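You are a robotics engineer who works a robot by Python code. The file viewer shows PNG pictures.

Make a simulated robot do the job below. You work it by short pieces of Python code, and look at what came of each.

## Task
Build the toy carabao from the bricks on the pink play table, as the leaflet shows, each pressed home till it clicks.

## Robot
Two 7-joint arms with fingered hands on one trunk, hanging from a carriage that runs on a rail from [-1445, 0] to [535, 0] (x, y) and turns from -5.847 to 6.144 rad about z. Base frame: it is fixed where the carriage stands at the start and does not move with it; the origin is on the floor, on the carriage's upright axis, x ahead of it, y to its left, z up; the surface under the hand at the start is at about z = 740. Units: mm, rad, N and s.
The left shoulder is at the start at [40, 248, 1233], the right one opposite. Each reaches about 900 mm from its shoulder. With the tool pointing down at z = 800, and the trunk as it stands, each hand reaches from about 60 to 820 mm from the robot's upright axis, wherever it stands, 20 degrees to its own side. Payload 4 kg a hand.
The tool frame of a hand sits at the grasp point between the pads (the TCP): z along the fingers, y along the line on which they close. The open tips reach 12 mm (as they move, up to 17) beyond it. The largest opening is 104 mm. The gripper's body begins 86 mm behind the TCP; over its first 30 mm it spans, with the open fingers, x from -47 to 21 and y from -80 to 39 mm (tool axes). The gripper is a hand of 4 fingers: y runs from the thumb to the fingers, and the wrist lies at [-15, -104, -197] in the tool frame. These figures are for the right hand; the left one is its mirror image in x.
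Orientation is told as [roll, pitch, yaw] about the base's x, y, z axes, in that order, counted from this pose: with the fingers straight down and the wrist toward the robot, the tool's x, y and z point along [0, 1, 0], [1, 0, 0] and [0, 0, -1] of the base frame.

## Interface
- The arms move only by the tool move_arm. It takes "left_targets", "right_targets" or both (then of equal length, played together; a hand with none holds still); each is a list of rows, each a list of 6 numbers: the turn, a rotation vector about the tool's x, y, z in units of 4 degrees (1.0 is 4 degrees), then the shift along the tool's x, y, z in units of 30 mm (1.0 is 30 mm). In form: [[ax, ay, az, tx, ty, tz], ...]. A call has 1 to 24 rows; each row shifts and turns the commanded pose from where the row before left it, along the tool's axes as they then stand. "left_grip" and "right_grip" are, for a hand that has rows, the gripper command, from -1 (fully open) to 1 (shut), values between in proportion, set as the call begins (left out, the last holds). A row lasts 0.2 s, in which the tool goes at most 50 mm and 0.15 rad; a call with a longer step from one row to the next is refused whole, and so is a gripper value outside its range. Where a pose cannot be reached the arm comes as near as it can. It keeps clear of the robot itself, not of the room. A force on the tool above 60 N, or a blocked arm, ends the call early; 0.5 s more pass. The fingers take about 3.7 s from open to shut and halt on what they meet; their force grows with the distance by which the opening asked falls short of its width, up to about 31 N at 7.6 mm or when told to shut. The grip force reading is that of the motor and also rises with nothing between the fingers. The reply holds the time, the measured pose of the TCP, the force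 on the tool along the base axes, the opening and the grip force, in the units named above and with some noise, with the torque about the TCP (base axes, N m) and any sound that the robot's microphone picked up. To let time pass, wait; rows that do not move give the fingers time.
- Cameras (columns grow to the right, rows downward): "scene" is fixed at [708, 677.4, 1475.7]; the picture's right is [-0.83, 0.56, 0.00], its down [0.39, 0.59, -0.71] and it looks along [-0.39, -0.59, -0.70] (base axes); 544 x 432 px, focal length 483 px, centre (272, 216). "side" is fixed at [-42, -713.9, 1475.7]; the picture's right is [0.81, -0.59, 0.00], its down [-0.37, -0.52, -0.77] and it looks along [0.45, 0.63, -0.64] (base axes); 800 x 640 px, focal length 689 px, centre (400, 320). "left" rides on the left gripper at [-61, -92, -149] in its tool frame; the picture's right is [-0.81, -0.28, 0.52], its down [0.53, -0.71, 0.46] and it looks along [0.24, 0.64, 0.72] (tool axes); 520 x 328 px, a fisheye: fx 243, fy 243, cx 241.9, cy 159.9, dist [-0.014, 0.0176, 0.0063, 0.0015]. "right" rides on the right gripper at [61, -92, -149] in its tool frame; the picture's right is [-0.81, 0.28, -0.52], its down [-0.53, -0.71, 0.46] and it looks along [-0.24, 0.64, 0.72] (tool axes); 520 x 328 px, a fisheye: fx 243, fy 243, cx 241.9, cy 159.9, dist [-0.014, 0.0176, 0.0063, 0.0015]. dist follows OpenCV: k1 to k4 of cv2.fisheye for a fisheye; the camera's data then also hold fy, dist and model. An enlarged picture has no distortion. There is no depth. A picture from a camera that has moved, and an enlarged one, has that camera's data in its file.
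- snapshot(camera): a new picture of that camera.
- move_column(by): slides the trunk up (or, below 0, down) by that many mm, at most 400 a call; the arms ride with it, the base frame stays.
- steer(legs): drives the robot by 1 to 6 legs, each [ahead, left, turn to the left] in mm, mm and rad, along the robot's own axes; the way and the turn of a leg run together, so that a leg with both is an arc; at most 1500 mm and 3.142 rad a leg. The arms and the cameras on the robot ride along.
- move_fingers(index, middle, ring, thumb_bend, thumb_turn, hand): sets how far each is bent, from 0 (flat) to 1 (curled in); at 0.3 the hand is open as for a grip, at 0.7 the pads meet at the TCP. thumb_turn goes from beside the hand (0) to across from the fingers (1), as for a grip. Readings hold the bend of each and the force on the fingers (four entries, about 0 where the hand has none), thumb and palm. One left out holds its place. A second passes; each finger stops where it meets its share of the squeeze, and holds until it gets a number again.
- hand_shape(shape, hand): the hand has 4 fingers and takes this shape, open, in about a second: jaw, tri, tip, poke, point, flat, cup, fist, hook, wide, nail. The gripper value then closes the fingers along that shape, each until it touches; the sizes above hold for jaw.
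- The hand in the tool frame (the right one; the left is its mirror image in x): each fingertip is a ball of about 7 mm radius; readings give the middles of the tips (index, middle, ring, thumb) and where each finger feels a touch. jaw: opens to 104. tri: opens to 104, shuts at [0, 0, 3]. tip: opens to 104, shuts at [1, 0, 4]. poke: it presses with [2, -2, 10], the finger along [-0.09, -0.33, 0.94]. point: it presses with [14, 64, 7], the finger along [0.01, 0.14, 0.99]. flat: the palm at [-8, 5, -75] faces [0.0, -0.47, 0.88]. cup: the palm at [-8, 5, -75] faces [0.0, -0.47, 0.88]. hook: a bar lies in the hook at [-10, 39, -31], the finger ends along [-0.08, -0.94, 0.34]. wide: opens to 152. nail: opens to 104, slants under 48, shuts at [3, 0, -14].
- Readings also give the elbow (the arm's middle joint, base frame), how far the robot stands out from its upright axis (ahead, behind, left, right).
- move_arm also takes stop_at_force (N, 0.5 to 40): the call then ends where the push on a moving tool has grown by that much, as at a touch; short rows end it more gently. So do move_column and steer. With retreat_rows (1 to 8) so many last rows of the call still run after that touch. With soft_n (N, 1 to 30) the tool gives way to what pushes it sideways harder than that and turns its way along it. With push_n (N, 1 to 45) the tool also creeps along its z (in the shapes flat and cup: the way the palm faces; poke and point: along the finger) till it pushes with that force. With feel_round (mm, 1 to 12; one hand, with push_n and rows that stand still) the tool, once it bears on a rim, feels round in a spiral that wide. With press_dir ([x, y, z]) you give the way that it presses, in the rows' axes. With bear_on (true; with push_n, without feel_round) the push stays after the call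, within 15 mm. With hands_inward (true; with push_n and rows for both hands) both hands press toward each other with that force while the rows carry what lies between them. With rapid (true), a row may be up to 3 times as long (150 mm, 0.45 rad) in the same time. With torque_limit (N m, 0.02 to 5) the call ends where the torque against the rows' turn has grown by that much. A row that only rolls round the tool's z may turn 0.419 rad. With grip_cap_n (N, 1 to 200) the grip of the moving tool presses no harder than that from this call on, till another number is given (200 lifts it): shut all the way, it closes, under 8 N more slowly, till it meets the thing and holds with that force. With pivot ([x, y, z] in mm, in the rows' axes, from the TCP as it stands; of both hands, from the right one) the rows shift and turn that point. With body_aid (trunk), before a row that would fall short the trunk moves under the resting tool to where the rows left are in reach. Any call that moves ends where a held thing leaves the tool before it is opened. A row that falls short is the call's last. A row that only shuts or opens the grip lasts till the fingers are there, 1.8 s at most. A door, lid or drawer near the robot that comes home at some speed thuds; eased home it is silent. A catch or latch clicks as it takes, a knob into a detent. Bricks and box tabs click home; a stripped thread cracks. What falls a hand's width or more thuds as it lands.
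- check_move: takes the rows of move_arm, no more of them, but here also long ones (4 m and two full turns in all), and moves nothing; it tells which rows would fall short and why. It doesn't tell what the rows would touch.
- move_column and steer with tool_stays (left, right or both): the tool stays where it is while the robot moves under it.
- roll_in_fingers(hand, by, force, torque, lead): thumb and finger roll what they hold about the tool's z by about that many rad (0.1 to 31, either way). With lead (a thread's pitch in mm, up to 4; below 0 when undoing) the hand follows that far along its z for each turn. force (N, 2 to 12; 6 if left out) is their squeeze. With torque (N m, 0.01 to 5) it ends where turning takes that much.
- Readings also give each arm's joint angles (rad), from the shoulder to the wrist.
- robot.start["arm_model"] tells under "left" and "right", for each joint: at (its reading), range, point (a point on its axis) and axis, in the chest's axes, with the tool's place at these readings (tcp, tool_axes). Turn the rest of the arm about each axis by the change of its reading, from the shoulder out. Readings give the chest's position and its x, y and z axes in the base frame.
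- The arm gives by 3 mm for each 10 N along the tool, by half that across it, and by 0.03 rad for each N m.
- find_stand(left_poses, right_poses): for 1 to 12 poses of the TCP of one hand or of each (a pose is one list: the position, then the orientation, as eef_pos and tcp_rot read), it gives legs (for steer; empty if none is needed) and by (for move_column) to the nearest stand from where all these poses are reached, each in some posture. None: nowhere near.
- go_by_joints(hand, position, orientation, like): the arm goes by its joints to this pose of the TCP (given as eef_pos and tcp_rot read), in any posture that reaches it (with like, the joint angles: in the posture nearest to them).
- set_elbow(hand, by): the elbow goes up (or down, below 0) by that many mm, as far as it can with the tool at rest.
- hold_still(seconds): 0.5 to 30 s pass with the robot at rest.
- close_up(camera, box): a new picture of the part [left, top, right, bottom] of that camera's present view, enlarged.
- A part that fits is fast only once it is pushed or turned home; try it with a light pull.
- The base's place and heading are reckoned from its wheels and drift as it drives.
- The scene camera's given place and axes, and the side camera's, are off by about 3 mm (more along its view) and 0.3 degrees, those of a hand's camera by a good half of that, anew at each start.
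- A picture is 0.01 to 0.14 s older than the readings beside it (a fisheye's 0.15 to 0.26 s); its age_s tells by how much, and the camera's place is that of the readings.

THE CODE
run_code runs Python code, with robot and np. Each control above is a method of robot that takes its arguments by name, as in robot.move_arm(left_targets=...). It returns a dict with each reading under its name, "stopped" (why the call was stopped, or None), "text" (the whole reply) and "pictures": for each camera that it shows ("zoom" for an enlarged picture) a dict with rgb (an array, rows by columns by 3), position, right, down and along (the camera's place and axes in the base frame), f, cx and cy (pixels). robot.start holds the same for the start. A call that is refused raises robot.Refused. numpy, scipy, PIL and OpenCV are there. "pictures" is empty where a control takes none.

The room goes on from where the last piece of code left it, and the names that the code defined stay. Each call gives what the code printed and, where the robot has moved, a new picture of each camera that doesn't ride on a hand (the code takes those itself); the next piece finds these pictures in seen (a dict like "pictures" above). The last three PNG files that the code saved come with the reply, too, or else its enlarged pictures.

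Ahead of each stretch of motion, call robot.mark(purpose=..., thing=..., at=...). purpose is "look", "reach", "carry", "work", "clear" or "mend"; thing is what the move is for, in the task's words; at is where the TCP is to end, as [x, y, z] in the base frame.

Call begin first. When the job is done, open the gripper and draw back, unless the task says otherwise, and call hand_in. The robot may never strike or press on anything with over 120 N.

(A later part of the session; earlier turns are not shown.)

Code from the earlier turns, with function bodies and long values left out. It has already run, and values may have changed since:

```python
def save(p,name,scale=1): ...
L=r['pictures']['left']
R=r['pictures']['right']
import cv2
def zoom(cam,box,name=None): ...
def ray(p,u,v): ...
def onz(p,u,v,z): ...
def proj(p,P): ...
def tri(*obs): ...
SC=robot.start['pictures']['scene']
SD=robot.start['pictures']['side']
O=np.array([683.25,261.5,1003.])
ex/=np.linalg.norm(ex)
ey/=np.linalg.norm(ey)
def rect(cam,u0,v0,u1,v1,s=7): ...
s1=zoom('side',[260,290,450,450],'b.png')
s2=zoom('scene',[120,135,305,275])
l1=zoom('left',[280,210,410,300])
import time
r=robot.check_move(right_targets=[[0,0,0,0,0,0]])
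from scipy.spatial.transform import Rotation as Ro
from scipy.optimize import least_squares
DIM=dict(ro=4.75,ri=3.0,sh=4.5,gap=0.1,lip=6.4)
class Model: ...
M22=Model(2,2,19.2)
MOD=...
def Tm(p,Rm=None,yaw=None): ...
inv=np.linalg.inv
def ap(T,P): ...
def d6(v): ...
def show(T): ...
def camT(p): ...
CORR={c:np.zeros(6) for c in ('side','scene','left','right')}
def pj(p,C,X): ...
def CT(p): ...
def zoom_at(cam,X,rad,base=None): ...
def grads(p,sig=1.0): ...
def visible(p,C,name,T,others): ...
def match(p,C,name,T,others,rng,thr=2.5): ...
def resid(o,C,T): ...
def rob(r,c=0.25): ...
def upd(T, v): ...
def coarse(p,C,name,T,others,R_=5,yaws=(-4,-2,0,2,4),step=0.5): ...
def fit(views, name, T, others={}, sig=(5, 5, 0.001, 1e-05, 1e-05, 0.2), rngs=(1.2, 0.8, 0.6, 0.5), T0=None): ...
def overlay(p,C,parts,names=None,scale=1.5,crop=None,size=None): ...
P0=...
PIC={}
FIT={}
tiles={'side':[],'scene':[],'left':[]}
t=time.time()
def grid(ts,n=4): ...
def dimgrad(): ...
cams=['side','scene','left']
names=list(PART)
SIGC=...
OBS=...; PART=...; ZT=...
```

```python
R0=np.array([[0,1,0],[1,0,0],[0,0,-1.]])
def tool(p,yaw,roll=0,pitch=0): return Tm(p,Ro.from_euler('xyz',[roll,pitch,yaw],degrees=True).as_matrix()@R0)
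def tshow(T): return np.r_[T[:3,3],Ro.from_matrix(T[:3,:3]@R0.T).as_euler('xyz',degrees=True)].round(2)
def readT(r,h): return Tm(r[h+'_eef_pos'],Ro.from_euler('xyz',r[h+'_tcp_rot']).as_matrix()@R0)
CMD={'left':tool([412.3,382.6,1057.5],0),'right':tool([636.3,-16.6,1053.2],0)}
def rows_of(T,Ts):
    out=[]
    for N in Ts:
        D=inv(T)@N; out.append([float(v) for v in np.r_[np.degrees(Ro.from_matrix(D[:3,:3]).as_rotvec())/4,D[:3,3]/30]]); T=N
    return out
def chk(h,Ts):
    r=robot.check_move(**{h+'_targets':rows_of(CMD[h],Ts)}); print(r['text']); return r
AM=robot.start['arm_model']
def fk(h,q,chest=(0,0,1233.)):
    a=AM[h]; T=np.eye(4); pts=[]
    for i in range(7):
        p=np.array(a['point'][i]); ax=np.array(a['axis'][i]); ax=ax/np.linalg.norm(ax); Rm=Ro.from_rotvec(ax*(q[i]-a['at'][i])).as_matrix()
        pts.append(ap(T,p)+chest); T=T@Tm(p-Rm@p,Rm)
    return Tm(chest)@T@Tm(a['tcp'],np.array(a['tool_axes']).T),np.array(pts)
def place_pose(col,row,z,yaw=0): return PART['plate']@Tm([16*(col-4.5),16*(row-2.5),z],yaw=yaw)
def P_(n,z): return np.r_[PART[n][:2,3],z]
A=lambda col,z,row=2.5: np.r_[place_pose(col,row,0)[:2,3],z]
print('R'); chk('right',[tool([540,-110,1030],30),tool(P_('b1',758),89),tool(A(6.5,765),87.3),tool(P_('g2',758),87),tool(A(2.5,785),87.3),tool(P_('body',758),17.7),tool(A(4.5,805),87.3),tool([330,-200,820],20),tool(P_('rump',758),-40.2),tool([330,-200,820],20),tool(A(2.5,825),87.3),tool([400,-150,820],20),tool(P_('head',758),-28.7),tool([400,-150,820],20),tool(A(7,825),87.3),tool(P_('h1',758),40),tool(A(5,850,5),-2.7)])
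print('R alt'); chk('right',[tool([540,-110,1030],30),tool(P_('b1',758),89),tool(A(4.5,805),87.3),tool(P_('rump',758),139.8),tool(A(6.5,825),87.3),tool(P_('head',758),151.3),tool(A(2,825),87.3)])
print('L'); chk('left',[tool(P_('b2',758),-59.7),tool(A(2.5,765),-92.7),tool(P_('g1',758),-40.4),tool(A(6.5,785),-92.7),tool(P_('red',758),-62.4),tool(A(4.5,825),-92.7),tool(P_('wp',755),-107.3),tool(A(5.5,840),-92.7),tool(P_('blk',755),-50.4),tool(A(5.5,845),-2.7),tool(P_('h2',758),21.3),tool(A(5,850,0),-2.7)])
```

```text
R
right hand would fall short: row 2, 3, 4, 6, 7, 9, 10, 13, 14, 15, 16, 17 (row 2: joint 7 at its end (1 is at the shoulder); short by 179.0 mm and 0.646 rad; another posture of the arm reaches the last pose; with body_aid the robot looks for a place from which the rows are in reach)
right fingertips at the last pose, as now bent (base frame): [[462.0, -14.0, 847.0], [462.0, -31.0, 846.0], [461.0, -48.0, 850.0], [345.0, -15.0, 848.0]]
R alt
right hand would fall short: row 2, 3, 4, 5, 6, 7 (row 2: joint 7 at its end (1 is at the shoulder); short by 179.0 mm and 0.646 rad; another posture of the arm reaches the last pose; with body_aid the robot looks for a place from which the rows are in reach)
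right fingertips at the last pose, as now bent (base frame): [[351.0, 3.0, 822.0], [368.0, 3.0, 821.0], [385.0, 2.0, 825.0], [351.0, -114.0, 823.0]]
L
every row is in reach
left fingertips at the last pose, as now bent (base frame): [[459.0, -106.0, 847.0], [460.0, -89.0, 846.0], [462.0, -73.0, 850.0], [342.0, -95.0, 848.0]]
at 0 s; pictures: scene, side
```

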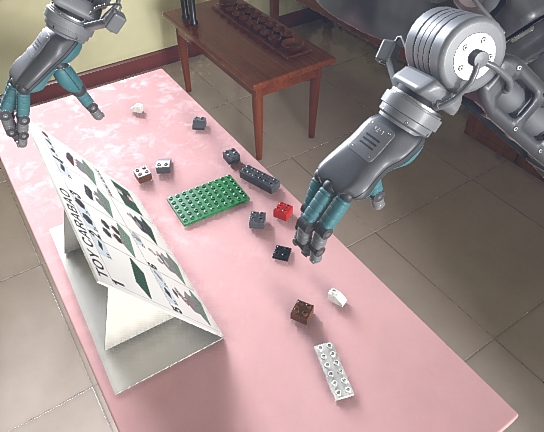

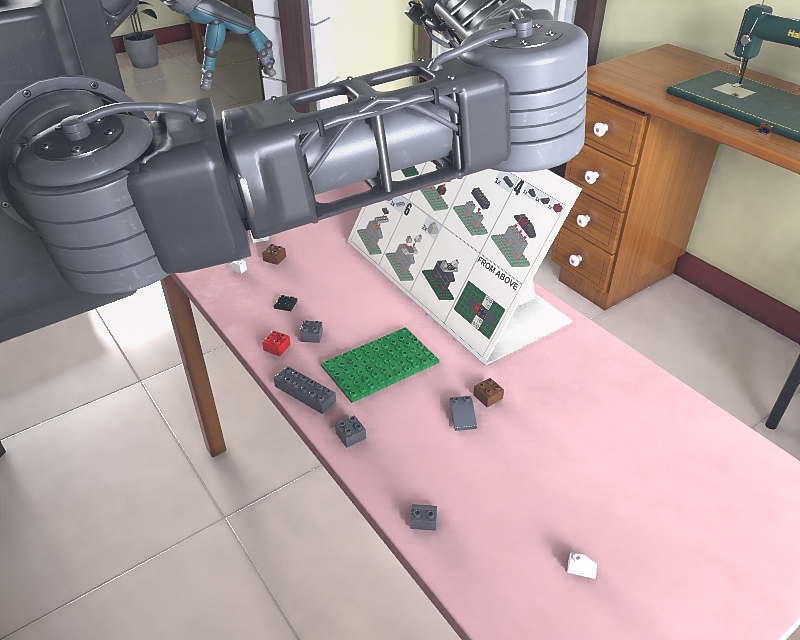

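```python
print('R neg'); chk('right',[tool([540,-110,1030],-30),tool(P_('b1',758),-91),tool(A(6.5,765),-92.7),tool(P_('g2',758),-3),tool(A(2.5,785),-92.7),tool(P_('body',758),17.7),tool(A(4.5,805),-92.7),tool(P_('rump',758),-40.2),tool(A(6.5,825),-92.7),tool(P_('head',758),-28.7),tool(A(2,825),-92.7),tool(P_('h1',758),40),tool(A(5,850,5),-2.7)])
def ik(h,T,q0,w=0.02):
    rg=np.array(AM[h]['range']); q0=np.array(q0,float)
    def f(q):
        F,_=fk(h,q); return np.r_[(F[:3,3]-T[:3,3])/100,Ro.from_matrix(F[:3,:3]@T[:3,:3].T).as_rotvec(),w*(q-q0)]
    s=least_squares(f,np.clip(q0,rg[:,0]+.01,rg[:,1]-.01),bounds=(rg[:,0],rg[:,1])); return s.x,np.linalg.norm(s.fun[:6])
qR=np.array(robot.start['right_joint angles'])
for nm,T in [('over b1',tool(P_('b1',880),89)),('b1',tool(P_('b1',758),89)),('pl',tool(A(4.5,800),87.3)),('rump',tool(P_('rump',758),-40)),('head',tool(P_('head',758),-28.7)),('rump+',tool(P_('rump',758),140)),('head+',tool(P_('head',758),151)),('body',tool(P_('body',758),17.7)),('h1',tool(P_('h1',758),40))]:
    q,e=ik('right',T,[0.3,.7,-.5,1.6,.6,-.8,0]); print(nm,q,round(e,4),fk('right',q)[1][3])
for tgt in (tool(P_('b1',880),89),tool([470,-260,950],70)):
  for like in ([0.3,.7,-.5,1.6,.6,-.8,0],[1.0,.8,-1.2,1.7,0,-.8,-.5]):
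    q,e=ik('right',tgt,like); print(q,e)
    for t in np.linspace(0,1,9):
        F,pts=fk('right',qR+t*(q-qR)); print('  ',tshow(F),ap(F,[0,65,5]),pts[3])
```

```text
R neg
right hand would fall short: row 4, 6, 8, 12, 13 (row 4: joint 3, 5 at its end (1 is at the shoulder); short by 16.0 mm and 0.14 rad; another posture of the arm reaches the last pose; with body_aid the robot looks for a place from which the rows are in reach)
right fingertips at the last pose, as now bent (base frame): [[462.0, -14.0, 847.0], [462.0, -31.0, 846.0], [461.0, -48.0, 850.0], [345.0, -15.0, 848.0]]
over b1 [ 0.46  0.72 -0.48  1.72  1.41 -1.48 -1.04] 0.0008 [ 177.32 -451.33 1018.17]
b1 [ 0.37  0.62 -0.54  1.49  1.32 -1.32 -1.27] 0.001 [ 163.5  -424.6   988.27]
pl [ 0.37  0.61 -0.82  1.91  1.1  -1.18 -0.72] 0.0006 [ 160.04 -416.34  980.85]
rump [-0.77  0.    0.06  2.36 -0.38 -1.09  0.76] 0.001 [-163.23 -250.27  978.21]
head [-0.18  0.32 -0.38  2.05 -0.31 -1.39  0.98] 0.0009 [  13.73 -338.99  921.05]
rump+ [ 0.01  1.08 -0.53  1.88  1.53 -1.55 -2.  ] 0.0012 [  68.95 -527.7  1067.7 ]
head+ [ 0.55  0.57 -0.76  1.39  1.32 -1.84 -2.08] 0.0013 [ 208.29 -404.77 1001.86]
body [-0.4   0.4  -0.77  2.26 -0.36 -1.14  0.59] 0.001 [ -60.6  -355.98  942.29]
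h1 [-0.39  0.74  0.35  1.66  1.35 -1.11 -1.05] 0.0011 [ -22.1  -474.44 1006.66]
[ 0.46  0.72 -0.48  1.72  1.41 -1.48 -1.04] 0.0008000515307405303
   [ 636.16  -17.25 1052.84    0.07    0.05   -0.09] [ 701.15  -17.35 1047.79] [ 352.21 -335.55 1266.7 ]
   [ 565.01   96.69 1063.52   40.19   19.81    7.1 ] [ 624.01  107.28 1037.9 ] [ 349.76 -349.21 1223.33]
   [ 549.36  146.45 1157.57   87.     34.48   20.08] [ 597.83  169.48 1120.56] [ 340.59 -363.29 1181.54]
   [ 608.23  105.91 1244.56  140.83   41.66   39.35] [ 645.77  140.78 1204.25] [ 325.07 -377.74 1142.39]
   [ 697.6     0.67 1246.13 -164.2    39.84   59.05] [ 726.02   45.42 1208.19] [ 303.74 -392.43 1106.92]
   [ 748.78 -112.48 1150.79 -115.05   31.87   72.29] [ 770.23  -60.21 1118.28] [ 277.32 -407.27 1076.05]
   [ 719.75 -185.58 1013.31  -72.     21.83   79.57] [ 735.24 -127.66  987.71] [ 246.73 -422.12 1050.58]
   [ 617.88 -208.72  908.39  -33.58   11.41   84.29] [ 626.88 -146.41  891.44] [ 213.   -436.85 1031.15]
   [ 484.06 -209.76  880.     -0.01    0.02   88.96] [ 485.23 -144.77  874.97] [ 177.32 -451.33 1018.17]
[ 0.66  0.9  -0.8   1.72  1.6  -1.26 -1.03] 0.00104516362205907
   [ 636.16  -17.25 1052.84    0.07    0.05   -0.09] [ 701.15  -17.35 1047.79] [ 352.21 -335.55 1266.7 ]
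   [ 568.11   76.24 1052.37   37.31   21.63    4.71] [ 626.63   84.1  1024.71] [ 347.49 -356.3  1229.82]
   [ 552.58  121.53 1129.23   81.77   39.15   16.72] [ 599.01  140.65 1087.64] [ 337.05 -376.89 1194.87]
   [ 606.41   90.77 1205.56  137.07   48.74   39.3 ] [ 639.56  122.3  1159.11] [ 321.31 -397.2  1162.85]
   [ 689.99   -1.11 1210.63 -164.13   46.41   64.64] [ 711.91   41.95 1166.87] [ 300.9  -417.09 1134.68]
   [ 739.91 -107.94 1128.87 -114.46   35.82   79.6 ] [ 754.11  -55.73 1092.51] [ 276.64 -436.4  1111.15]
   [ 714.24 -183.88 1004.31  -72.63   23.27   85.52] [ 723.62 -125.31  977.26] [ 249.47 -454.99 1092.9 ]
   [ 616.14 -211.73  905.39  -34.79   11.46   87.55] [ 621.68 -149.03  888.45] [ 220.47 -472.71 1080.36]
   [ 484.06 -209.75  880.     -0.02    0.05   88.97] [ 485.23 -144.77  874.94] [ 190.78 -489.4  1073.74]
[ 0.35  0.92 -0.3   1.94  1.45 -1.39 -0.69] 0.0006218145553289108
   [ 636.16  -17.25 1052.84    0.07    0.05   -0.09] [ 701.15  -17.35 1047.79] [ 352.21 -335.55 1266.7 ]
   [ 560.55   91.91 1068.3    42.     21.75    5.86] [ 618.9   101.25 1040.76] [ 346.93 -357.15 1219.99]
   [ 543.45  130.12 1169.97   91.88   38.68   21.61] [ 588.88  153.49 1129.48] [ 333.1  -379.03 1176.17]
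   [ 598.95   74.59 1261.99  151.67   43.47   48.21] [ 630.64  113.61 1220.47] [ 311.47 -400.96 1136.96]
   [ 680.22  -42.29 1269.66 -153.59   33.73   68.78] [ 702.76    9.62 1237.29] [ 283.2 -422.7 1103.9]
   [ 724.01 -160.88 1187.34 -109.93   18.72   75.19] [ 744.43 -102.04 1168.09] [ 249.79 -443.95 1078.29]
   [ 695.52 -235.9  1067.67  -71.05    6.64   73.25] [ 718.6  -175.61 1058.54] [ 213.06 -464.42 1061.04]
   [ 600.68 -260.29  975.89  -34.1     0.85   69.54] [ 626.   -200.43  970.78] [ 175.03 -483.8  1052.63]
   [ 470.   -259.99  949.99   -0.01    0.02   69.97] [ 492.27 -198.92  944.97] [ 137.81 -501.81 1053.02]
[ 0.77  1.22 -0.89  1.94  1.71 -1.06 -0.7 ] 0.0010864595552087907
   [ 636.16  -17.25 1052.84    0.07    0.05   -0.09] [ 701.15  -17.35 1047.79] [ 352.21 -335.55 1266.7 ]
   [ 567.45   57.55 1052.3    36.56   23.66    1.7 ] [ 625.27   62.24 1022.54] [ 342.92 -368.56 1233.71]
   [ 548.67   90.08 1127.02   80.99   44.85   14.11] [ 591.63  105.97 1080.62] [ 326.73 -400.46 1203.67]
   [ 593.19   53.29 1205.21  144.08   54.88   46.46] [ 619.1    84.82 1154.37] [ 304.38 -430.82 1178.05]
   [ 664.74  -40.13 1222.87 -153.97   45.25   76.9 ] [ 677.97    7.06 1179.87] [ 276.93 -459.22 1158.16]
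   [ 708.13 -148.45 1163.85 -110.39   27.17   85.67] [ 717.23  -90.34 1135.72] [ 245.76 -485.26 1145.03]
   [ 686.16 -228.97 1062.58  -73.24   11.25   82.74] [ 698.93 -166.62 1048.48] [ 212.43 -508.55 1139.37]
   [ 597.45 -262.53  976.21  -36.47    2.13   75.45] [ 616.6  -200.55  969.77] [ 178.67 -528.71 1141.54]
   [ 470.01 -259.98  949.99   -0.03    0.05   69.98] [ 492.27 -198.91  944.94] [ 146.25 -545.43 1151.45]
at 0 s; pictures: scene, side
```

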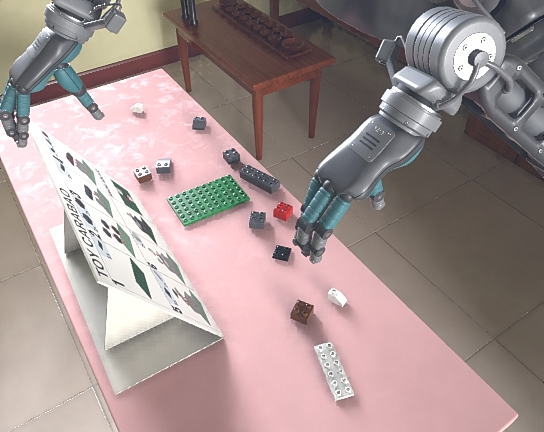

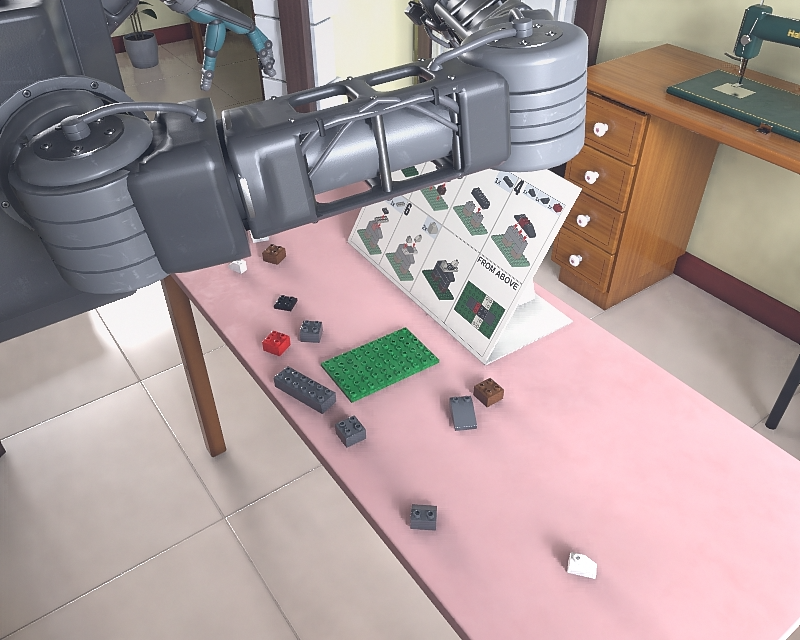

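```python
HP=np.array([[x,y,z] for x in(-47,-10,24) for y in(-68,0,74) for z in(11,-40,-90)]+[[61,-92,-149],[85,-92,-149],[61,-115,-165],[-15,-104,-197],[-47,-80,-129],[24,39,-129],[-47,39,-129]],float)
en=np.cross(ex,ey)
def dleaf(X):
    D=X-O; u=D@ex; v=D@ey; w=D@en
    return np.sqrt((u-np.clip(u,0,421))**2+(v-np.clip(v,0,297))**2+w**2)
def segd(p,a,b):
    t=np.clip((p-a)@(b-a)/((b-a)@(b-a)),0,1); return np.linalg.norm(p-a-t*(b-a))
def evalj(q0,q1):
    Fs=[fk('right',q0+t*(q1-q0))[0] for t in np.linspace(0,1,41)]; a=Fs[0][:3,3]; b=Fs[-1][:3,3]
    dl=[dleaf(ap(F,HP)).min() for F in Fs]
    return max(segd(F[:3,3],a,b) for F in Fs),min(a[2],b[2])-min(F[2,3] for F in Fs),min(dl[:15]),min(dl[15:])
for p,y in [((484,-210,900),89),((460,-260,900),89),((450,-300,900),89),((440,-280,940),89),((420,-260,920),89),((430,-300,880),89)]:
    for like in ([0.3,.7,-.5,1.6,.6,-.8,0],[1.0,.8,-1.2,1.7,0,-.8,-.5],[1.3,1.1,-1.4,1.7,1.8,-.8,-.9]):
        q,e=ik('right',tool(p,y),like); print(p,q,np.array(evalj(qR,q)).round())
print()
for s in [(520,-200,1040),(500,-260,1000),(480,-260,1040)]:
    qs=qR.copy()
    for t in np.linspace(0,1,6)[1:]: qs,e=ik('right',tool(np.array([636,-17,1053])*(1-t)+t*np.array(s),0),qs)
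    print('start',s,qs,e)
    for p in [(484,-210,900),(470,-240,900)]:
        for like in ([0.3,.7,-.5,1.6,.6,-.8,0],[1.0,.8,-1.2,1.7,0,-.8,-.5]):
            q,e=ik('right',tool(p,89),like); print('   ',p,q,np.array(evalj(qs,q)).round())
```

```text
(484, -210, 900) [ 0.48  0.73 -0.47  1.75  1.42 -1.5  -1.01] [238.   1.   8.   1.]
(484, -210, 900) [ 0.69  0.92 -0.8   1.75  1.62 -1.29 -1.  ] [197.   2.   5.   1.]
(484, -210, 900) [ 1.2   1.05 -1.47  1.75  1.92 -1.   -1.06] [157.   2.   5.   1.]
(460, -260, 900) [ 0.36  0.84 -0.35  1.8   1.5  -1.51 -1.08] [223.   3.   6.  10.]
(460, -260, 900) [ 0.64  1.09 -0.79  1.8   1.74 -1.24 -1.1 ] [190.   4.   3.   5.]
(460, -260, 900) [ 1.18  1.2  -1.47  1.8   1.97 -1.02 -1.17] [175.   3.   4.   4.]
(450, -300, 900) [ 0.28  0.9  -0.26  1.79  1.55 -1.53 -1.16] [227.   6.   5.  16.]
(450, -300, 900) [ 0.62  1.19 -0.8   1.79  1.84 -1.22 -1.2 ] [208.   8.   2.  15.]
(450, -300, 900) [ 1.17  1.28 -1.46  1.79  2.03 -1.05 -1.27] [196.   6.   5.  17.]
(440, -280, 940) [ 0.32  0.92 -0.25  1.89  1.58 -1.56 -1.04] [232.   6.   6.  27.]
(440, -280, 940) [ 0.71  1.23 -0.84  1.89  1.86 -1.23 -1.09] [203.   7.   3.  25.]
(440, -280, 940) [ 1.23  1.31 -1.44  1.89  2.01 -1.08 -1.16] [192.   6.   6.  24.]
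(420, -260, 920) [ 0.24  0.94 -0.27  1.97  1.56 -1.48 -1.01] [221.   5.   4.  10.]
(420, -260, 920) [ 0.71  1.26 -0.92  1.97  1.84 -1.13 -1.06] [174.   5.   0.  12.]
(420, -260, 920) [ 1.2   1.31 -1.47  1.97  1.96 -1.   -1.11] [163.   4.   3.   2.]
(430, -300, 880) [ 0.18  0.93 -0.23  1.84  1.55 -1.48 -1.18] [214.   6.   3.   7.]
(430, -300, 880) [ 0.62  1.25 -0.89  1.84  1.86 -1.13 -1.23] [194.   7.   2.  10.]
(430, -300, 880) [ 1.13  1.31 -1.49  1.84  2.02 -0.99 -1.29] [184.   5.   4.   2.]

start (520, -200, 1040) [ 1.72  1.04 -1.73  2.15 -2.12  1.24 -1.92] 7.441947289059403e-05
    (484, -210, 900) [ 0.48  0.73 -0.47  1.75  1.42 -1.5  -1.01] [303.   0.  80.   3.]
    (484, -210, 900) [ 0.69  0.92 -0.8   1.75  1.62 -1.29 -1.  ] [260.   0.  80.   5.]
    (470, -240, 900) [ 0.42  0.8  -0.4   1.78  1.47 -1.51 -1.05] [295.   0.  80.  26.]
    (470, -240, 900) [ 0.66  1.02 -0.79  1.78  1.69 -1.26 -1.05] [246.   1.  80.  30.]
start (500, -260, 1000) [ 1.67  1.24 -1.79  2.21 -2.2   1.13 -2.  ] 0.00010891759196507674
    (484, -210, 900) [ 0.48  0.73 -0.47  1.75  1.42 -1.5  -1.01] [325.   0.  89.   4.]
    (484, -210, 900) [ 0.69  0.92 -0.8   1.75  1.62 -1.29 -1.  ] [280.   1.  91.   8.]
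    (470, -240, 900) [ 0.42  0.8  -0.4   1.78  1.47 -1.51 -1.05] [315.   0.  90.  34.]
    (470, -240, 900) [ 0.66  1.02 -0.79  1.78  1.69 -1.26 -1.05] [265.   2.  92.  39.]
start (480, -260, 1040) [ 1.73  1.29 -1.73  2.29 -2.11  1.21 -2.03] 0.00011455359939435116
    (484, -210, 900) [ 0.48  0.73 -0.47  1.75  1.42 -1.5  -1.01] [321.   0. 125.   5.]
    (484, -210, 900) [ 0.69  0.92 -0.8   1.75  1.62 -1.29 -1.  ] [279.   0. 126.   9.]
    (470, -240, 900) [ 0.42  0.8  -0.4   1.78  1.47 -1.51 -1.05] [313.   0. 125.  34.]
    (470, -240, 900) [ 0.66  1.02 -0.79  1.78  1.69 -1.26 -1.05] [264.   0. 127.  39.]
at 0 s; pictures: none, as the robot has not moved
```

```python
for s,ys in [((560,-330,1040),0),((520,-340,1040),0),((540,-340,960),0),((520,-340,980),25),((560,-380,1000),20),((500,-380,950),0),((500,-330,900),0)]:
    qs=qR.copy()
    for t in np.linspace(0,1,6)[1:]: qs,e=ik('right',tool(np.array([636,-17,1053])*(1-t)+t*np.array(s),ys*t),qs)
    print('start',s,ys,qs,round(e,4))
    for p in [(480,-260,880),(470,-300,880),(480,-300,840)]:
        for like in ([1.0,.8,-1.2,1.7,0,-.8,-.5],[1.1,1.1,-1.3,1.7,1.8,-.8,-.9]):
            q,e=ik('right',tool(p,89),like); print('   ',p,q,np.array(evalj(qs,q)).round())
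```

```text
start (560, -330, 1040) 0 [ 1.71  1.26 -1.72  1.97 -2.    1.07 -2.31] 0.0001
    (480, -260, 880) [ 0.62  0.99 -0.75  1.7   1.68 -1.28 -1.14] [252.   1.  70.  54.]
    (480, -260, 880) [ 1.05  1.12 -1.33  1.7   1.93 -1.06 -1.2 ] [218.   2.  77.  56.]
    (470, -300, 880) [ 0.58  1.08 -0.73  1.69  1.76 -1.28 -1.23] [236.   2.  72.  93.]
    (470, -300, 880) [ 1.03  1.2  -1.32  1.69  1.98 -1.08 -1.29] [204.   3.  79.  95.]
    (480, -300, 840) [ 0.52  0.99 -0.69  1.59  1.69 -1.28 -1.29] [236.   1.  65.  80.]
    (480, -300, 840) [ 0.98  1.13 -1.33  1.59  1.97 -1.05 -1.36] [196.   2.  70.  80.]
start (520, -340, 1040) 0 [ 1.72  1.38 -1.72  2.1  -2.01  1.08 -2.31] 0.0001
    (480, -260, 880) [ 0.62  0.99 -0.75  1.7   1.68 -1.28 -1.14] [264.   0. 101.  55.]
    (480, -260, 880) [ 1.05  1.12 -1.33  1.7   1.93 -1.06 -1.2 ] [228.   1. 107.  57.]
    (470, -300, 880) [ 0.58  1.08 -0.73  1.69  1.76 -1.28 -1.23] [249.   1. 102.  94.]
    (470, -300, 880) [ 1.03  1.2  -1.32  1.69  1.98 -1.08 -1.29] [216.   2. 109.  96.]
    (480, -300, 840) [ 0.52  0.99 -0.69  1.59  1.69 -1.28 -1.29] [250.   0.  94.  80.]
    (480, -300, 840) [ 0.98  1.13 -1.33  1.59  1.97 -1.05 -1.36] [208.   1.  96.  80.]
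start (540, -340, 960) 0 [ 1.61  1.31 -1.82  2.   -2.17  0.92 -2.22] 0.0001
    (480, -260, 880) [ 0.62  0.99 -0.75  1.7   1.68 -1.28 -1.14] [267.   4.  49.  56.]
    (480, -260, 880) [ 1.05  1.12 -1.33  1.7   1.93 -1.06 -1.2 ] [227.   6.  50.  46.]
    (470, -300, 880) [ 0.58  1.08 -0.73  1.69  1.76 -1.28 -1.23] [251.   6.  49.  60.]
    (470, -300, 880) [ 1.03  1.2  -1.32  1.69  1.98 -1.08 -1.29] [214.   7.  53.  49.]
    (480, -300, 840) [ 0.52  0.99 -0.69  1.59  1.69 -1.28 -1.29] [251.   3.  38.  49.]
    (480, -300, 840) [ 0.98  1.13 -1.33  1.59  1.97 -1.05 -1.36] [204.   5.  44.  39.]
start (520, -340, 980) 25 [ 1.62  1.4  -1.77  1.98 -1.75  0.79 -2.94] 0.0004
    (480, -260, 880) [ 0.62  0.99 -0.75  1.7   1.68 -1.28 -1.14] [258.   3.  75.  57.]
    (480, -260, 880) [ 1.05  1.12 -1.33  1.7   1.93 -1.06 -1.2 ] [222.   4.  75.  59.]
    (470, -300, 880) [ 0.58  1.08 -0.73  1.69  1.76 -1.28 -1.23] [246.   4.  83.  95.]
    (470, -300, 880) [ 1.03  1.2  -1.32  1.69  1.98 -1.08 -1.29] [212.   5.  87.  96.]
    (480, -300, 840) [ 0.52  0.99 -0.69  1.59  1.69 -1.28 -1.29] [246.   2.  79.  80.]
    (480, -300, 840) [ 0.98  1.13 -1.33  1.59  1.97 -1.05 -1.36] [203.   3.  82.  80.]
start (560, -380, 1000) 20 [ 1.62  1.35 -1.72  1.81 -1.68  0.83 -2.99] 0.0004
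    (480, -260, 880) [ 0.62  0.99 -0.75  1.7   1.68 -1.28 -1.14] [249.   3. 102.  56.]
    (480, -260, 880) [ 1.05  1.12 -1.33  1.7   1.93 -1.06 -1.2 ] [217.   3. 103.  58.]
    (470, -300, 880) [ 0.58  1.08 -0.73  1.69  1.76 -1.28 -1.23] [234.   4. 107.  95.]
    (470, -300, 880) [ 1.03  1.2  -1.32  1.69  1.98 -1.08 -1.29] [204.   5. 109.  96.]
    (480, -300, 840) [ 0.52  0.99 -0.69  1.59  1.69 -1.28 -1.29] [233.   2. 104.  80.]
    (480, -300, 840) [ 0.98  1.13 -1.33  1.59  1.97 -1.05 -1.36] [195.   3. 106.  80.]
start (500, -380, 950) 0 [ 1.6   1.48 -1.85  2.09 -2.17  0.86 -2.3 ] 0.0002
    (480, -260, 880) [ 0.62  0.99 -0.75  1.7   1.68 -1.28 -1.14] [285.   4.  66.  57.]
    (480, -260, 880) [ 1.05  1.12 -1.33  1.7   1.93 -1.06 -1.2 ] [243.   6.  76.  60.]
    (470, -300, 880) [ 0.58  1.08 -0.73  1.69  1.76 -1.28 -1.23] [270.   5.  76.  79.]
    (470, -300, 880) [ 1.03  1.2  -1.32  1.69  1.98 -1.08 -1.29] [231.   8.  88.  85.]
    (480, -300, 840) [ 0.52  0.99 -0.69  1.59  1.69 -1.28 -1.29] [270.   3.  67.  71.]
    (480, -300, 840) [ 0.98  1.13 -1.33  1.59  1.97 -1.05 -1.36] [221.   5.  84.  80.]
start (500, -330, 900) 0 [ 1.52  1.34 -1.91  2.09 -2.39  0.85 -2.04] 0.0001
    (480, -260, 880) [ 0.62  0.99 -0.75  1.7   1.68 -1.28 -1.14] [285.   8.  44.  39.]
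    (480, -260, 880) [ 1.05  1.12 -1.33  1.7   1.93 -1.06 -1.2 ] [239.  10.  38.  30.]
    (470, -300, 880) [ 0.58  1.08 -0.73  1.69  1.76 -1.28 -1.23] [270.  10.  41.  34.]
    (470, -300, 880) [ 1.03  1.2  -1.32  1.69  1.98 -1.08 -1.29] [228.  12.  47.  45.]
    (480, -300, 840) [ 0.52  0.99 -0.69  1.59  1.69 -1.28 -1.29] [270.   6.  29.  19.]
    (480, -300, 840) [ 0.98  1.13 -1.33  1.59  1.97 -1.05 -1.36] [216.   9.  41.  37.]
at 0 s; pictures: none, as the robot has not moved
```

```python
from scipy.spatial.transform import Slerp
def lerpT(a,b,t):
    return Tm(a[:3,3]*(1-t)+b[:3,3]*t,Ro.from_rotvec(Ro.from_matrix(b[:3,:3]@a[:3,:3].T).as_rotvec()*t).as_matrix()@a[:3,:3])
seq=[('via',tool([540,-110,1030],-30)),('b1',tool(P_('b1',758),-91)),('pl',tool(A(6.5,765),-92.7)),('g2',tool(P_('g2',758),-93)),('pl',tool(A(2.5,785),-92.7)),('body',tool(P_('body',758),17.7)),('pl',tool(A(4.5,805),-92.7)),('rump',tool(P_('rump',758),-40.2)),('pl',tool(A(6.5,825),-92.7)),('head',tool(P_('head',758),-28.7)),('pl',tool(A(2,825),-92.7)),('h1',tool(P_('h1',758),40)),('pl',tool(A(5,850,5),-2.7))]
rg=np.array(AM['right']['range'])
for sh in [(0,0,0),(0,0,100),(0,0,170),(-100,0,0),(-100,0,80)]:
    print(sh); q=qR.copy(); T=CMD['right']
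    for n,N in seq:
        N=Tm(-np.array(sh))@N
        for t in (.33,.66,1): q,e=ik('right',lerpT(T,N,t),q)
        T=N; print('  ',n,q,round(e,3),np.minimum(q-rg[:,0],rg[:,1]-q).min().round(2),fk('right',q)[1][3]+sh)
```

```text
(0, 0, 0)
   via [ 1.7   0.58 -1.73  1.92 -2.12  1.64 -1.28] 0.0 0.37 [ 325.71 -401.64 1265.85]
   b1 [ 1.2   0.5  -1.84  1.52 -2.15  1.72 -0.37] 0.0 0.28 [ 315.32 -377.9  1116.27]
   pl [ 1.12  0.17 -1.79  1.44 -2.08  1.89 -0.13] 0.0 0.12 [ 329.64 -272.83 1085.57]
   g2 [ 1.03  0.51 -1.91  2.02 -2.17  1.93  0.19] 0.0 0.08 [ 289.42 -381.55 1070.96]
   pl [ 1.09  0.22 -1.78  1.67 -2.05  1.98  0.05] 0.0 0.03 [ 324.16 -289.02 1078.67]
   body [ 1.54  0.08 -2.57  2.25 -2.86  1.32 -0.73] 0.036 0.0 [ 363.97 -257.87 1198.73]
   pl [ 1.29  0.18 -1.9   1.63 -1.87  1.86  0.03] 0.0 0.14 [ 348.62 -278.25 1132.59]
   rump [ 1.47  1.05 -2.57  2.34 -2.86  1.45 -0.63] 0.099 0.0 [ 212.51 -521.48 1190.21]
   pl [ 1.25  0.2  -1.79  1.57 -1.95  1.95 -0.08] 0.0 0.06 [ 345.34 -283.94 1124.72]
   head [ 1.49  0.71 -2.36  2.04 -2.7   1.28 -0.8 ] 0.0 0.17 [ 297.1  -443.93 1189.99]
   pl [ 1.22  0.22 -1.82  1.77 -1.9   1.98  0.13] 0.0 0.03 [ 340.69 -290.92 1114.71]
   h1 [-0.98  1.85 -0.04  1.66 -2.86 -0.32 -2.16] 0.001 0.0 [ 130.79 -560.46 1256.32]
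   pl [-1.15  2.57  0.63  2.26 -2.66  0.58 -0.87] 0.722 0.0 [ 307.72 -409.95 1324.78]
(0, 0, 100)
   via [ 1.54  0.55 -1.82  1.87 -2.29  1.54 -1.2 ] 0.0 0.47 [ 331.27 -393.63 1316.65]
   b1 [ 1.01  0.37 -1.83  1.21 -2.27  1.57 -0.42] 0.0 0.44 [ 300.86 -337.59 1159.2 ]
   pl [ 0.94  0.06 -1.8   1.13 -2.24  1.73 -0.23] 0.0 0.28 [ 298.45 -238.2  1134.7 ]
   g2 [ 0.85  0.44 -1.92  1.74 -2.35  1.78  0.09] 0.0 0.22 [ 262.59 -359.53 1122.51]
   pl [ 0.92  0.15 -1.81  1.41 -2.24  1.84 -0.06] 0.0 0.17 [ 293.46 -266.27 1128.89]
   body [ 1.28  0.07 -2.57  1.93 -2.86  1.24 -0.84] 0.137 0.0 [ 344.04 -254.09 1215.74]
   pl [ 1.03  0.13 -1.86  1.38 -2.13  1.8  -0.08] 0.0 0.21 [ 314.7  -261.15 1158.07]
   rump [ 1.25  0.78 -2.57  2.02 -2.86  1.35 -0.42] 0.116 0.0 [ 261.41 -465.42 1232.72]
   pl [ 1.1   0.12 -1.87  1.33 -2.07  1.79 -0.14] 0.0 0.22 [ 326.26 -257.68 1177.46]
   head [ 1.3   0.54 -2.42  1.76 -2.78  1.15 -0.66] 0.0 0.08 [ 311.78 -398.35 1233.79]
   pl [ 1.06  0.16 -1.9   1.55 -2.08  1.84  0.05] 0.0 0.17 [ 318.43 -271.95 1165.25]
   h1 [ 1.11  1.26 -2.21  1.36 -2.86 -0.35 -2.26] 0.006 0.0 [ 142.01 -549.74 1262.62]
   pl [ 1.07  0.43 -1.91  1.9  -2.86  1.4  -1.27] 0.003 0.0 [ 304.19 -356.34 1175.65]
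(0, 0, 170)
   via [ 1.42  0.52 -1.88  1.78 -2.41  1.46 -1.15] 0.0 0.45 [ 332.23 -382.68 1350.38]
   b1 [ 0.87  0.22 -1.81  0.88 -2.33  1.42 -0.5 ] 0.0 0.53 [ 283.2  -290.08 1190.08]
   pl [ 0.81 -0.08 -1.8   0.77 -2.33  1.56 -0.34] 0.0 0.32 [ 266.68 -191.6  1175.79]
   g2 [ 0.73  0.36 -1.91  1.48 -2.44  1.66  0.02] 0.0 0.35 [ 241.22 -334.01 1161.36]
   pl [ 0.8   0.06 -1.82  1.14 -2.34  1.7  -0.14] 0.0 0.3 [ 267.26 -237.43 1169.64]
   body [ 1.11  0.04 -2.57  1.67 -2.86  1.14 -0.9 ] 0.19 0.0 [ 320.06 -245.9  1236.31]
   pl [ 0.89  0.05 -1.86  1.12 -2.24  1.68 -0.17] 0.0 0.32 [ 287.53 -234.   1191.46]
   rump [ 1.1   0.63 -2.57  1.77 -2.86  1.26 -0.33] 0.112 0.0 [ 270.41 -426.07 1256.26]
   pl [ 0.99  0.02 -1.92  1.08 -2.13  1.65 -0.2 ] 0.0 0.35 [ 306.17 -227.42 1216.08]
   head [ 1.15  0.42 -2.45  1.5  -2.82  1.05 -0.58] 0.0 0.05 [ 308.15 -363.13 1257.64]
   pl [ 0.95  0.09 -1.94  1.32 -2.16  1.72 -0.02] 0.0 0.29 [ 298.53 -249.05 1204.54]
   h1 [ 0.74  1.09 -1.89  1.07 -2.86 -0.43 -2.31] 0.004 0.0 [ 152.79 -521.65 1265.94]
   pl [ 1.11  0.3  -2.12  1.7  -2.86  1.25 -1.09] 0.006 0.0 [ 317.18 -318.26 1246.47]
(-100, 0, 0)
   via [ 1.68  0.45 -1.73  1.52 -2.12  1.49 -1.5 ] 0.0 0.51 [ 244.48 -361.16 1260.93]
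   b1 [ 1.21  0.3  -1.8   1.05 -2.13  1.62 -0.64] 0.0 0.38 [ 236.   -315.2  1114.12]
   pl [ 1.16  0.02 -1.77  1.01 -2.09  1.78 -0.42] 0.0 0.23 [ 236.22 -224.62 1099.14]
   g2 [ 1.11  0.47 -1.84  1.78 -2.14  1.87 -0.05] 0.0 0.14 [ 207.1  -369.01 1090.48]
   pl [ 1.16  0.14 -1.75  1.35 -2.07  1.89 -0.22] 0.0 0.11 [ 236.72 -263.06 1098.96]
   body [ 1.64  0.19 -2.55  2.08 -2.86  1.04 -0.85] 0.004 0.0 [ 262.76 -293.4  1229.38]
   pl [ 1.39  0.06 -1.99  1.27 -1.79  1.73 -0.24] 0.0 0.27 [ 257.84 -240.84 1161.25]
   rump [ 1.6   0.95 -2.57  2.16 -2.78  1.26 -0.67] 0.001 0.0 [ 143.55 -502.07 1213.27]
   pl [ 1.37  0.06 -1.91  1.17 -1.85  1.78 -0.35] 0.0 0.22 [ 257.15 -237.77 1158.64]
   head [ 1.54  0.59 -2.34  1.75 -2.52  1.08 -0.94] 0.0 0.23 [ 221.39 -409.96 1202.86]
   pl [ 1.38  0.13 -1.92  1.46 -1.81  1.82 -0.12] 0.0 0.19 [ 257.43 -263.17 1160.61]
   h1 [ 1.62  1.2  -2.57  1.36 -2.86 -0.43 -2.08] 0.116 0.0 [  74.84 -544.37 1213.39]
   pl [ 1.56  0.35 -2.07  1.83 -2.43  1.19 -1.27] 0.0 0.43 [ 253.42 -335.58 1213.64]
(-100, 0, 80)
   via [ 1.56  0.43 -1.79  1.49 -2.22  1.4  -1.43] 0.0 0.6 [ 247.71 -355.29 1303.26]
   b1 [ 1.06  0.14 -1.79  0.7  -2.2   1.46 -0.72] 0.001 0.54 [ 220.41 -262.9  1147.53]
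   pl [ 1.01 -0.13 -1.78  0.64 -2.19  1.61 -0.53] 0.0 0.27 [ 205.95 -174.87 1139.5 ]
   g2 [ 0.97  0.39 -1.86  1.56 -2.26  1.74 -0.11] 0.0 0.26 [ 191.63 -345.61 1130.15]
   pl [ 1.03  0.05 -1.78  1.11 -2.18  1.76 -0.29] 0.0 0.24 [ 215.11 -235.76 1138.7 ]
   body [ 1.44  0.13 -2.57  1.84 -2.86  1.   -0.88] 0.069 0.0 [ 257.6  -272.99 1244.13]
   pl [ 1.18 -0.   -1.96  1.04 -1.96  1.67 -0.31] 0.0 0.34 [ 236.   -218.81 1179.81]
   rump [ 1.4   0.78 -2.57  1.93 -2.84  1.18 -0.51] 0.0 0.0 [ 175.11 -464.07 1246.75]
   pl [ 1.21 -0.03 -1.93  0.94 -1.95  1.67 -0.41] 0.001 0.33 [ 238.95 -209.31 1189.17]
   head [ 1.37  0.48 -2.37  1.52 -2.59  0.98 -0.85] 0.0 0.2 [ 227.49 -378.13 1231.04]
   pl [ 1.21  0.08 -1.95  1.27 -1.95  1.74 -0.18] 0.0 0.27 [ 241.16 -244.09 1188.45]
   h1 [ 1.3   1.02 -2.39  1.11 -2.86 -0.46 -2.04] 0.002 0.0 [ 113.83 -514.41 1240.95]
   pl [ 1.22  0.37 -1.91  1.68 -2.67  1.2  -1.38] 0.0 0.19 [ 230.51 -339.82 1197.01]
at 0 s; pictures: none, as the robot has not moved
```

```python
LOG=[]; LAST={'r':robot.start}
def brief(r,hs=('left','right')):
    LAST['r']=r; LOG.append({k:v for k,v in r.items() if k!='pictures'})
    skip=('trunk travel','stands out','chest axes','robot x')+tuple(h for h in('left','right') if h not in hs)
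    print('\n'.join(l for l in r['text'].split('\n') if not (l.startswith(skip) and not l.startswith(('left ','right ')))))
    if r.get('stopped'): print('STOPPED',r['stopped'])
def curve(T0,Ws,blend=40,v=40,w=0.125,acc=14):
    # corner-blended path through Ws, eased in and out; v mm/row, w rad/row
    Ts=[T0]+list(Ws); k=v/w
    E=np.unwrap(np.array([Ro.from_matrix(T[:3,:3]@R0.T).as_euler('xyz') for T in Ts]),axis=0)
    X=np.c_[np.array([T[:3,3] for T in Ts]),E*k]; pts=[X[0]]
    for i in range(1,len(X)-1):
        a=X[i-1]-X[i]; b=X[i+1]-X[i]; la=np.linalg.norm(a); lb=np.linalg.norm(b)
        p=X[i]+a*min(blend/la,.5); q=X[i]+b*min(blend/lb,.5)
        pts+=[(1-t)**2*p+2*t*(1-t)*X[i]+t*t*q for t in np.linspace(0,1,12)]
    pts=np.array(pts+[X[-1]]); d=np.diff(pts,axis=0); s=np.r_[0,np.cumsum(np.maximum(np.linalg.norm(d[:,:3],axis=1),np.linalg.norm(d[:,3:],axis=1))+1e-9)]
    n=1
    while True:
        i=np.arange(n); st=np.minimum(v,acc*(np.minimum(i,n-1-i)+.5))
        if st.sum()>=s[-1]: break
        n+=1
    ss=np.cumsum(st)/st.sum()*s[-1]; Y=np.array([np.interp(ss,s,pts[:,j]) for j in range(6)]).T
    return [Tm(y[:3],Ro.from_euler('xyz',y[3:]/k).as_matrix()@R0) for y in Y]
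gv=lambda w:float(np.clip(1-2*w/104,-1,1))
def run(paths,grips={},check=True,quiet=False,**kw):
    n=max(len(p) for p in paths.values()); assert n<=24,n
    a={}
    for h,p in paths.items(): a[h+'_targets']=rows_of(CMD[h],list(p)+[p[-1]]*(n-len(p)))
    if check:
        c=robot.check_move(**a)
        if 'every row is in reach' not in c['text']: print(c['text']); raise Exception('not in reach')
    for h,g in grips.items(): a[h+'_grip']=g
    r=robot.move_arm(**a,**kw)
    for h,p in paths.items(): CMD[h]=p[-1]
    if quiet and not r.get('stopped'): LAST['r']=r; LOG.append({k:v for k,v in r.items() if k!='pictures'})
    else:
        brief(r,tuple(paths))
        for h in paths: print(h,'cmd',tshow(CMD[h]),'read',tshow(readT(r,h)))
    return r
def clear_leaf(h,path): 
    H=HP*([-1,1,1] if h=='left' else 1); return min(dleaf(ap(T,H)).min() for T in path)
pa=curve(CMD['right'],[tool([585,-90,1058],0),tool([560,-330,1040],0)]); print(len(pa),clear_leaf('right',pa))
robot.mark(purpose='reach',thing='first brown brick',at=[484,-210,757])
brief(robot.hand_shape(shape='tri',hand='right'),('right',))
r=run({'right':pa},{'right':gv(54)})
print(r['pictures'].keys())
b=robot.snapshot(camera='right')['pictures']['right']; save(b,'r.png',2)
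print(show(inv(readT(r,'right'))@camT(b)),show(inv(readT(robot.start,'right'))@camT(R)))
qs=np.array(r['right_joint angles']); q,e=ik('right',tool([480,-300,845],89),[0.98,1.13,-1.33,1.59,1.97,-1.05,-1.36]); print(q,evalj(qs,q))
```

```text
12 42.462703633286985
clock: 0.9
right_eef_pos: [636.9, -16.6, 1053.4]
right_tcp_rot: [0.0, 0.0, 0.0]
right_ft_force: [-0.5, 0.0, 0.5]
right_wrist_torque: [-0.02, 0.01, -0.02]
right_finger_gap: 102.1
right_finger_force: 0.2
right_shape: tri
right_bend: [0.31, 0.3, 0.92, 0.3, 0.97]
right_finger forces: [0.1, 0.0, 0.0, 0.1, 0.0, 0.0]
right_fingertips: [[9.2, 58.0, 2.7], [-9.8, 58.5, 3.9], [-25.1, -7.5, -50.3], [0.0, -58.7, 2.1]]
right_joint angles: [1.689, 0.363, -1.679, 1.497, -2.061, 1.26, -1.902]
right_elbow: [353.9, -335.5, 1265.7]
chest position: [-0.9, 0.6, 1233.0]
clock: 3.7
right_eef_pos: [559.7, -330.5, 1039.4]
right_tcp_rot: [0.002, 0.0, 0.002]
right_ft_force: [-0.3, -0.1, -0.3]
right_wrist_torque: [-0.01, -0.04, -0.01]
right_finger_gap: 53.1
right_finger_force: 0.0
right_shape: tri
right_bend: [0.49, 0.49, 0.95, 0.5, 1.0]
right_finger forces: [0.1, 0.0, 0.0, 0.0, 0.0, 0.0]
right_fingertips: [[9.5, 33.9, 4.1], [-8.5, 33.9, 3.9], [-25.6, -6.6, -54.4], [-0.5, -35.2, 2.9]]
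right_joint angles: [1.71, 1.265, -1.719, 1.967, -1.995, 1.063, -2.318]
right_elbow: [167.1, -551.1, 1248.1]
right joints allow a turn about the tool's z of: [5.585, -0.349]
chest position: [-0.9, 0.6, 1233.1]
right cmd [ 560. -330. 1040.    0.    0.    0.] read [ 559.7  -330.5  1039.4     0.11    0.      0.11]
dict_keys([])
[  60.58  -92.18 -148.48   32.26   31.09  161.29] [  61.    -92.8  -149.8    32.14   31.12  161.27]
[ 0.98  1.13 -1.33  1.6   1.97 -1.05 -1.35] (np.float64(197.32684161939608), np.float64(2.0061161942455783), np.float64(71.0576058192023), np.float64(81.16468382773049))
at 4 s; pictures: scene, side, r.png
```

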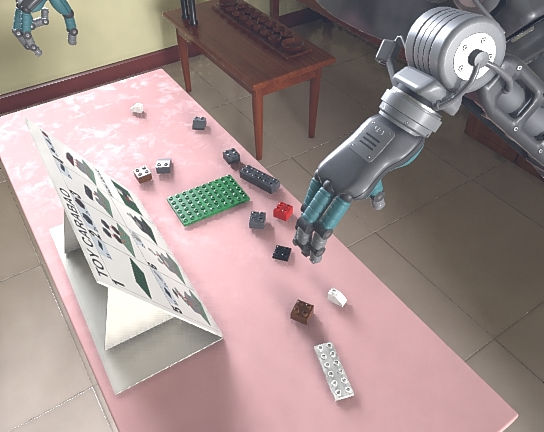

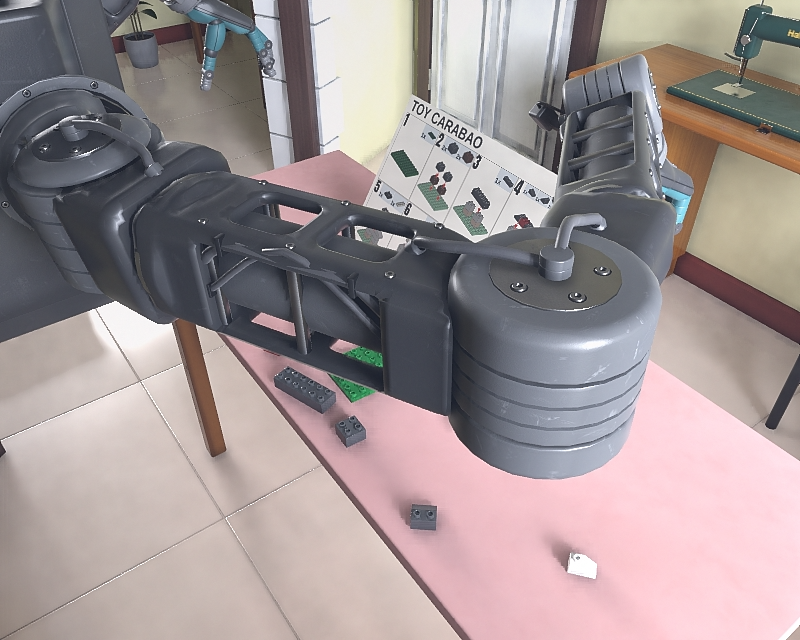

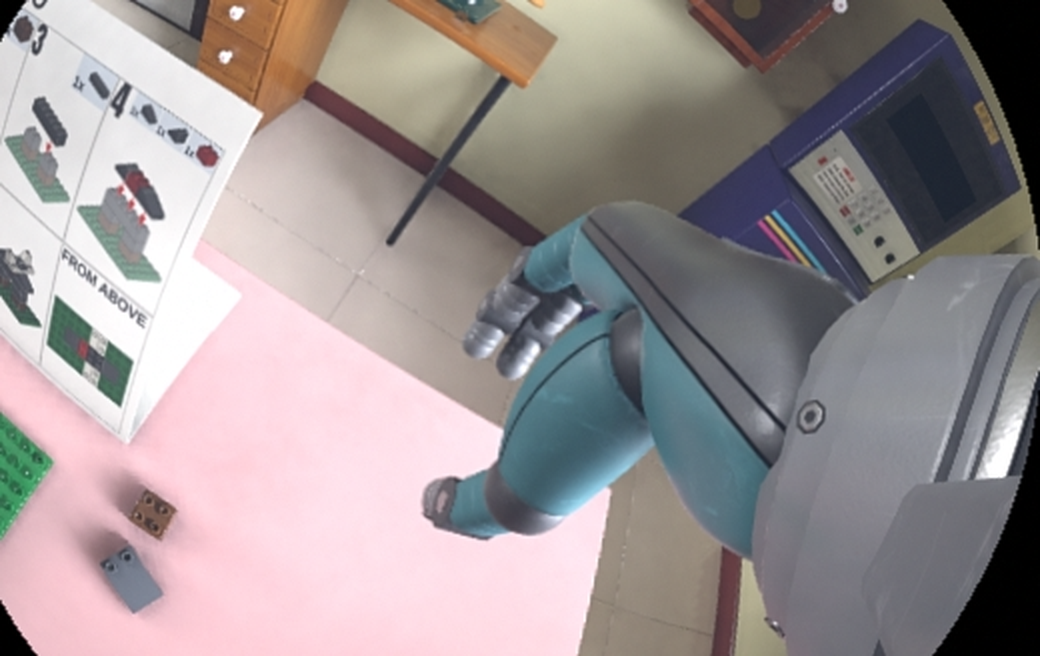

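```python
SHOTS=[]
def views(cam,names,extra={}):
    b=robot.snapshot(camera=cam)['pictures'][cam]; out={}
    for n in names:
        T=extra.get(n,PART.get(n)); rad=np.hypot(MOD[n].nx,MOD[n].ny)*8+10
        p=zoom_at(cam,T[:3,3]+[0,0,10],rad*(.75 if n=='plate' else 1),b)
        if p is not None: out[n]=p
    return b,out
def locate(cam,V,R_=5,keep=True,sig=(1.5,1.5,1.5,.004,.004,.004)):
    sig=np.array(sig); C0=CT(next(iter(V.values()))); ob=[]
    for n,p in V.items():
        T=coarse(p,C0,n,PART[n],PART,R_,yaws=(0,)); T,_=fit([(p,C0)],n,T,PART,rngs=(1,.6)); ob.append(match(p,C0,n,T,PART,.6))
    v=np.zeros(6)
    for it in range(3):
        f=lambda v:np.concatenate([(rob if it else (lambda e:e/.25))(resid(o,C0@d6(v*sig),PART[o['name']]))*min(.5,np.sqrt(150/(len(o['idx'])+1))) for o in ob]+[v])
        v=least_squares(f,v,method='lm').x; C=C0@d6(v*sig)
        ob=[match(p,C,n,PART[n],PART,.5) for n,p in V.items()]
    print(cam,'shot offset',(v*sig)[:3],np.degrees((v*sig)[3:]),[(o['name'],len(o['idx']),round(float(np.median(abs(resid(o,C,PART[o['name']])))),3)) for o in ob if len(o['idx'])])
    if keep: SHOTS.append(dict(cam=cam,ob=ob,T={n:PART[n].copy() for n in V},nom=camT(ob[0]['p']),read=readT(LAST['r'],cam),q=LAST['r'][cam+'_joint angles'],C=C))
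    return C
def tiles_of(V,C,parts=None,size=400):
    parts=parts or PART
    return [overlay(p,C,parts,[n],size=size) for n,p in V.items()]
b,V=views('right',['b1','head']); C=locate('right',V); save(grid(tiles_of(V,C),2),'a.png')
r=robot.go_by_joints(hand='right',position=[480,-300,845],orientation=[0,0,float(np.radians(89))],like=[float(x) for x in q]); brief(r,('right',))
CMD['right']=tool([480,-300,845],89)
b=robot.snapshot(camera='right')['pictures']['right']; save(b,'r.png',2)
print(show(inv(readT(r,'right'))@camT(b)))
```

```text
right shot offset [ 0.55 -2.46  1.13] [0.24 0.03 0.01] [('b1', 234, 0.127), ('head', 207, 0.11)]
clock: 9.4
right_eef_pos: [479.9, -300.6, 845.4]
right_tcp_rot: [-0.002, -0.004, 1.556]
right_ft_force: [-0.2, 0.3, 0.6]
right_wrist_torque: [-0.01, -0.01, 0.01]
right_finger_gap: 53.2
right_finger_force: 0.0
right_shape: tri
right_bend: [0.49, 0.49, 0.95, 0.5, 1.0]
right_finger forces: [0.1, 0.0, 0.1, 0.0, 0.0, 0.0]
right_fingertips: [[9.5, 33.9, 4.1], [-8.5, 33.9, 3.9], [-25.6, -6.6, -54.4], [-0.5, -35.2, 2.9]]
right_joint angles: [0.935, 1.131, -1.265, 1.599, 1.953, -1.07, -1.349]
right_elbow: [177.7, -532.7, 1143.3]
chest position: [-0.9, 0.6, 1232.6]
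[  61.35  -91.63 -147.99   32.17   31.24  161.17]
at 9 s; pictures: scene, side, a.png, r.png
```

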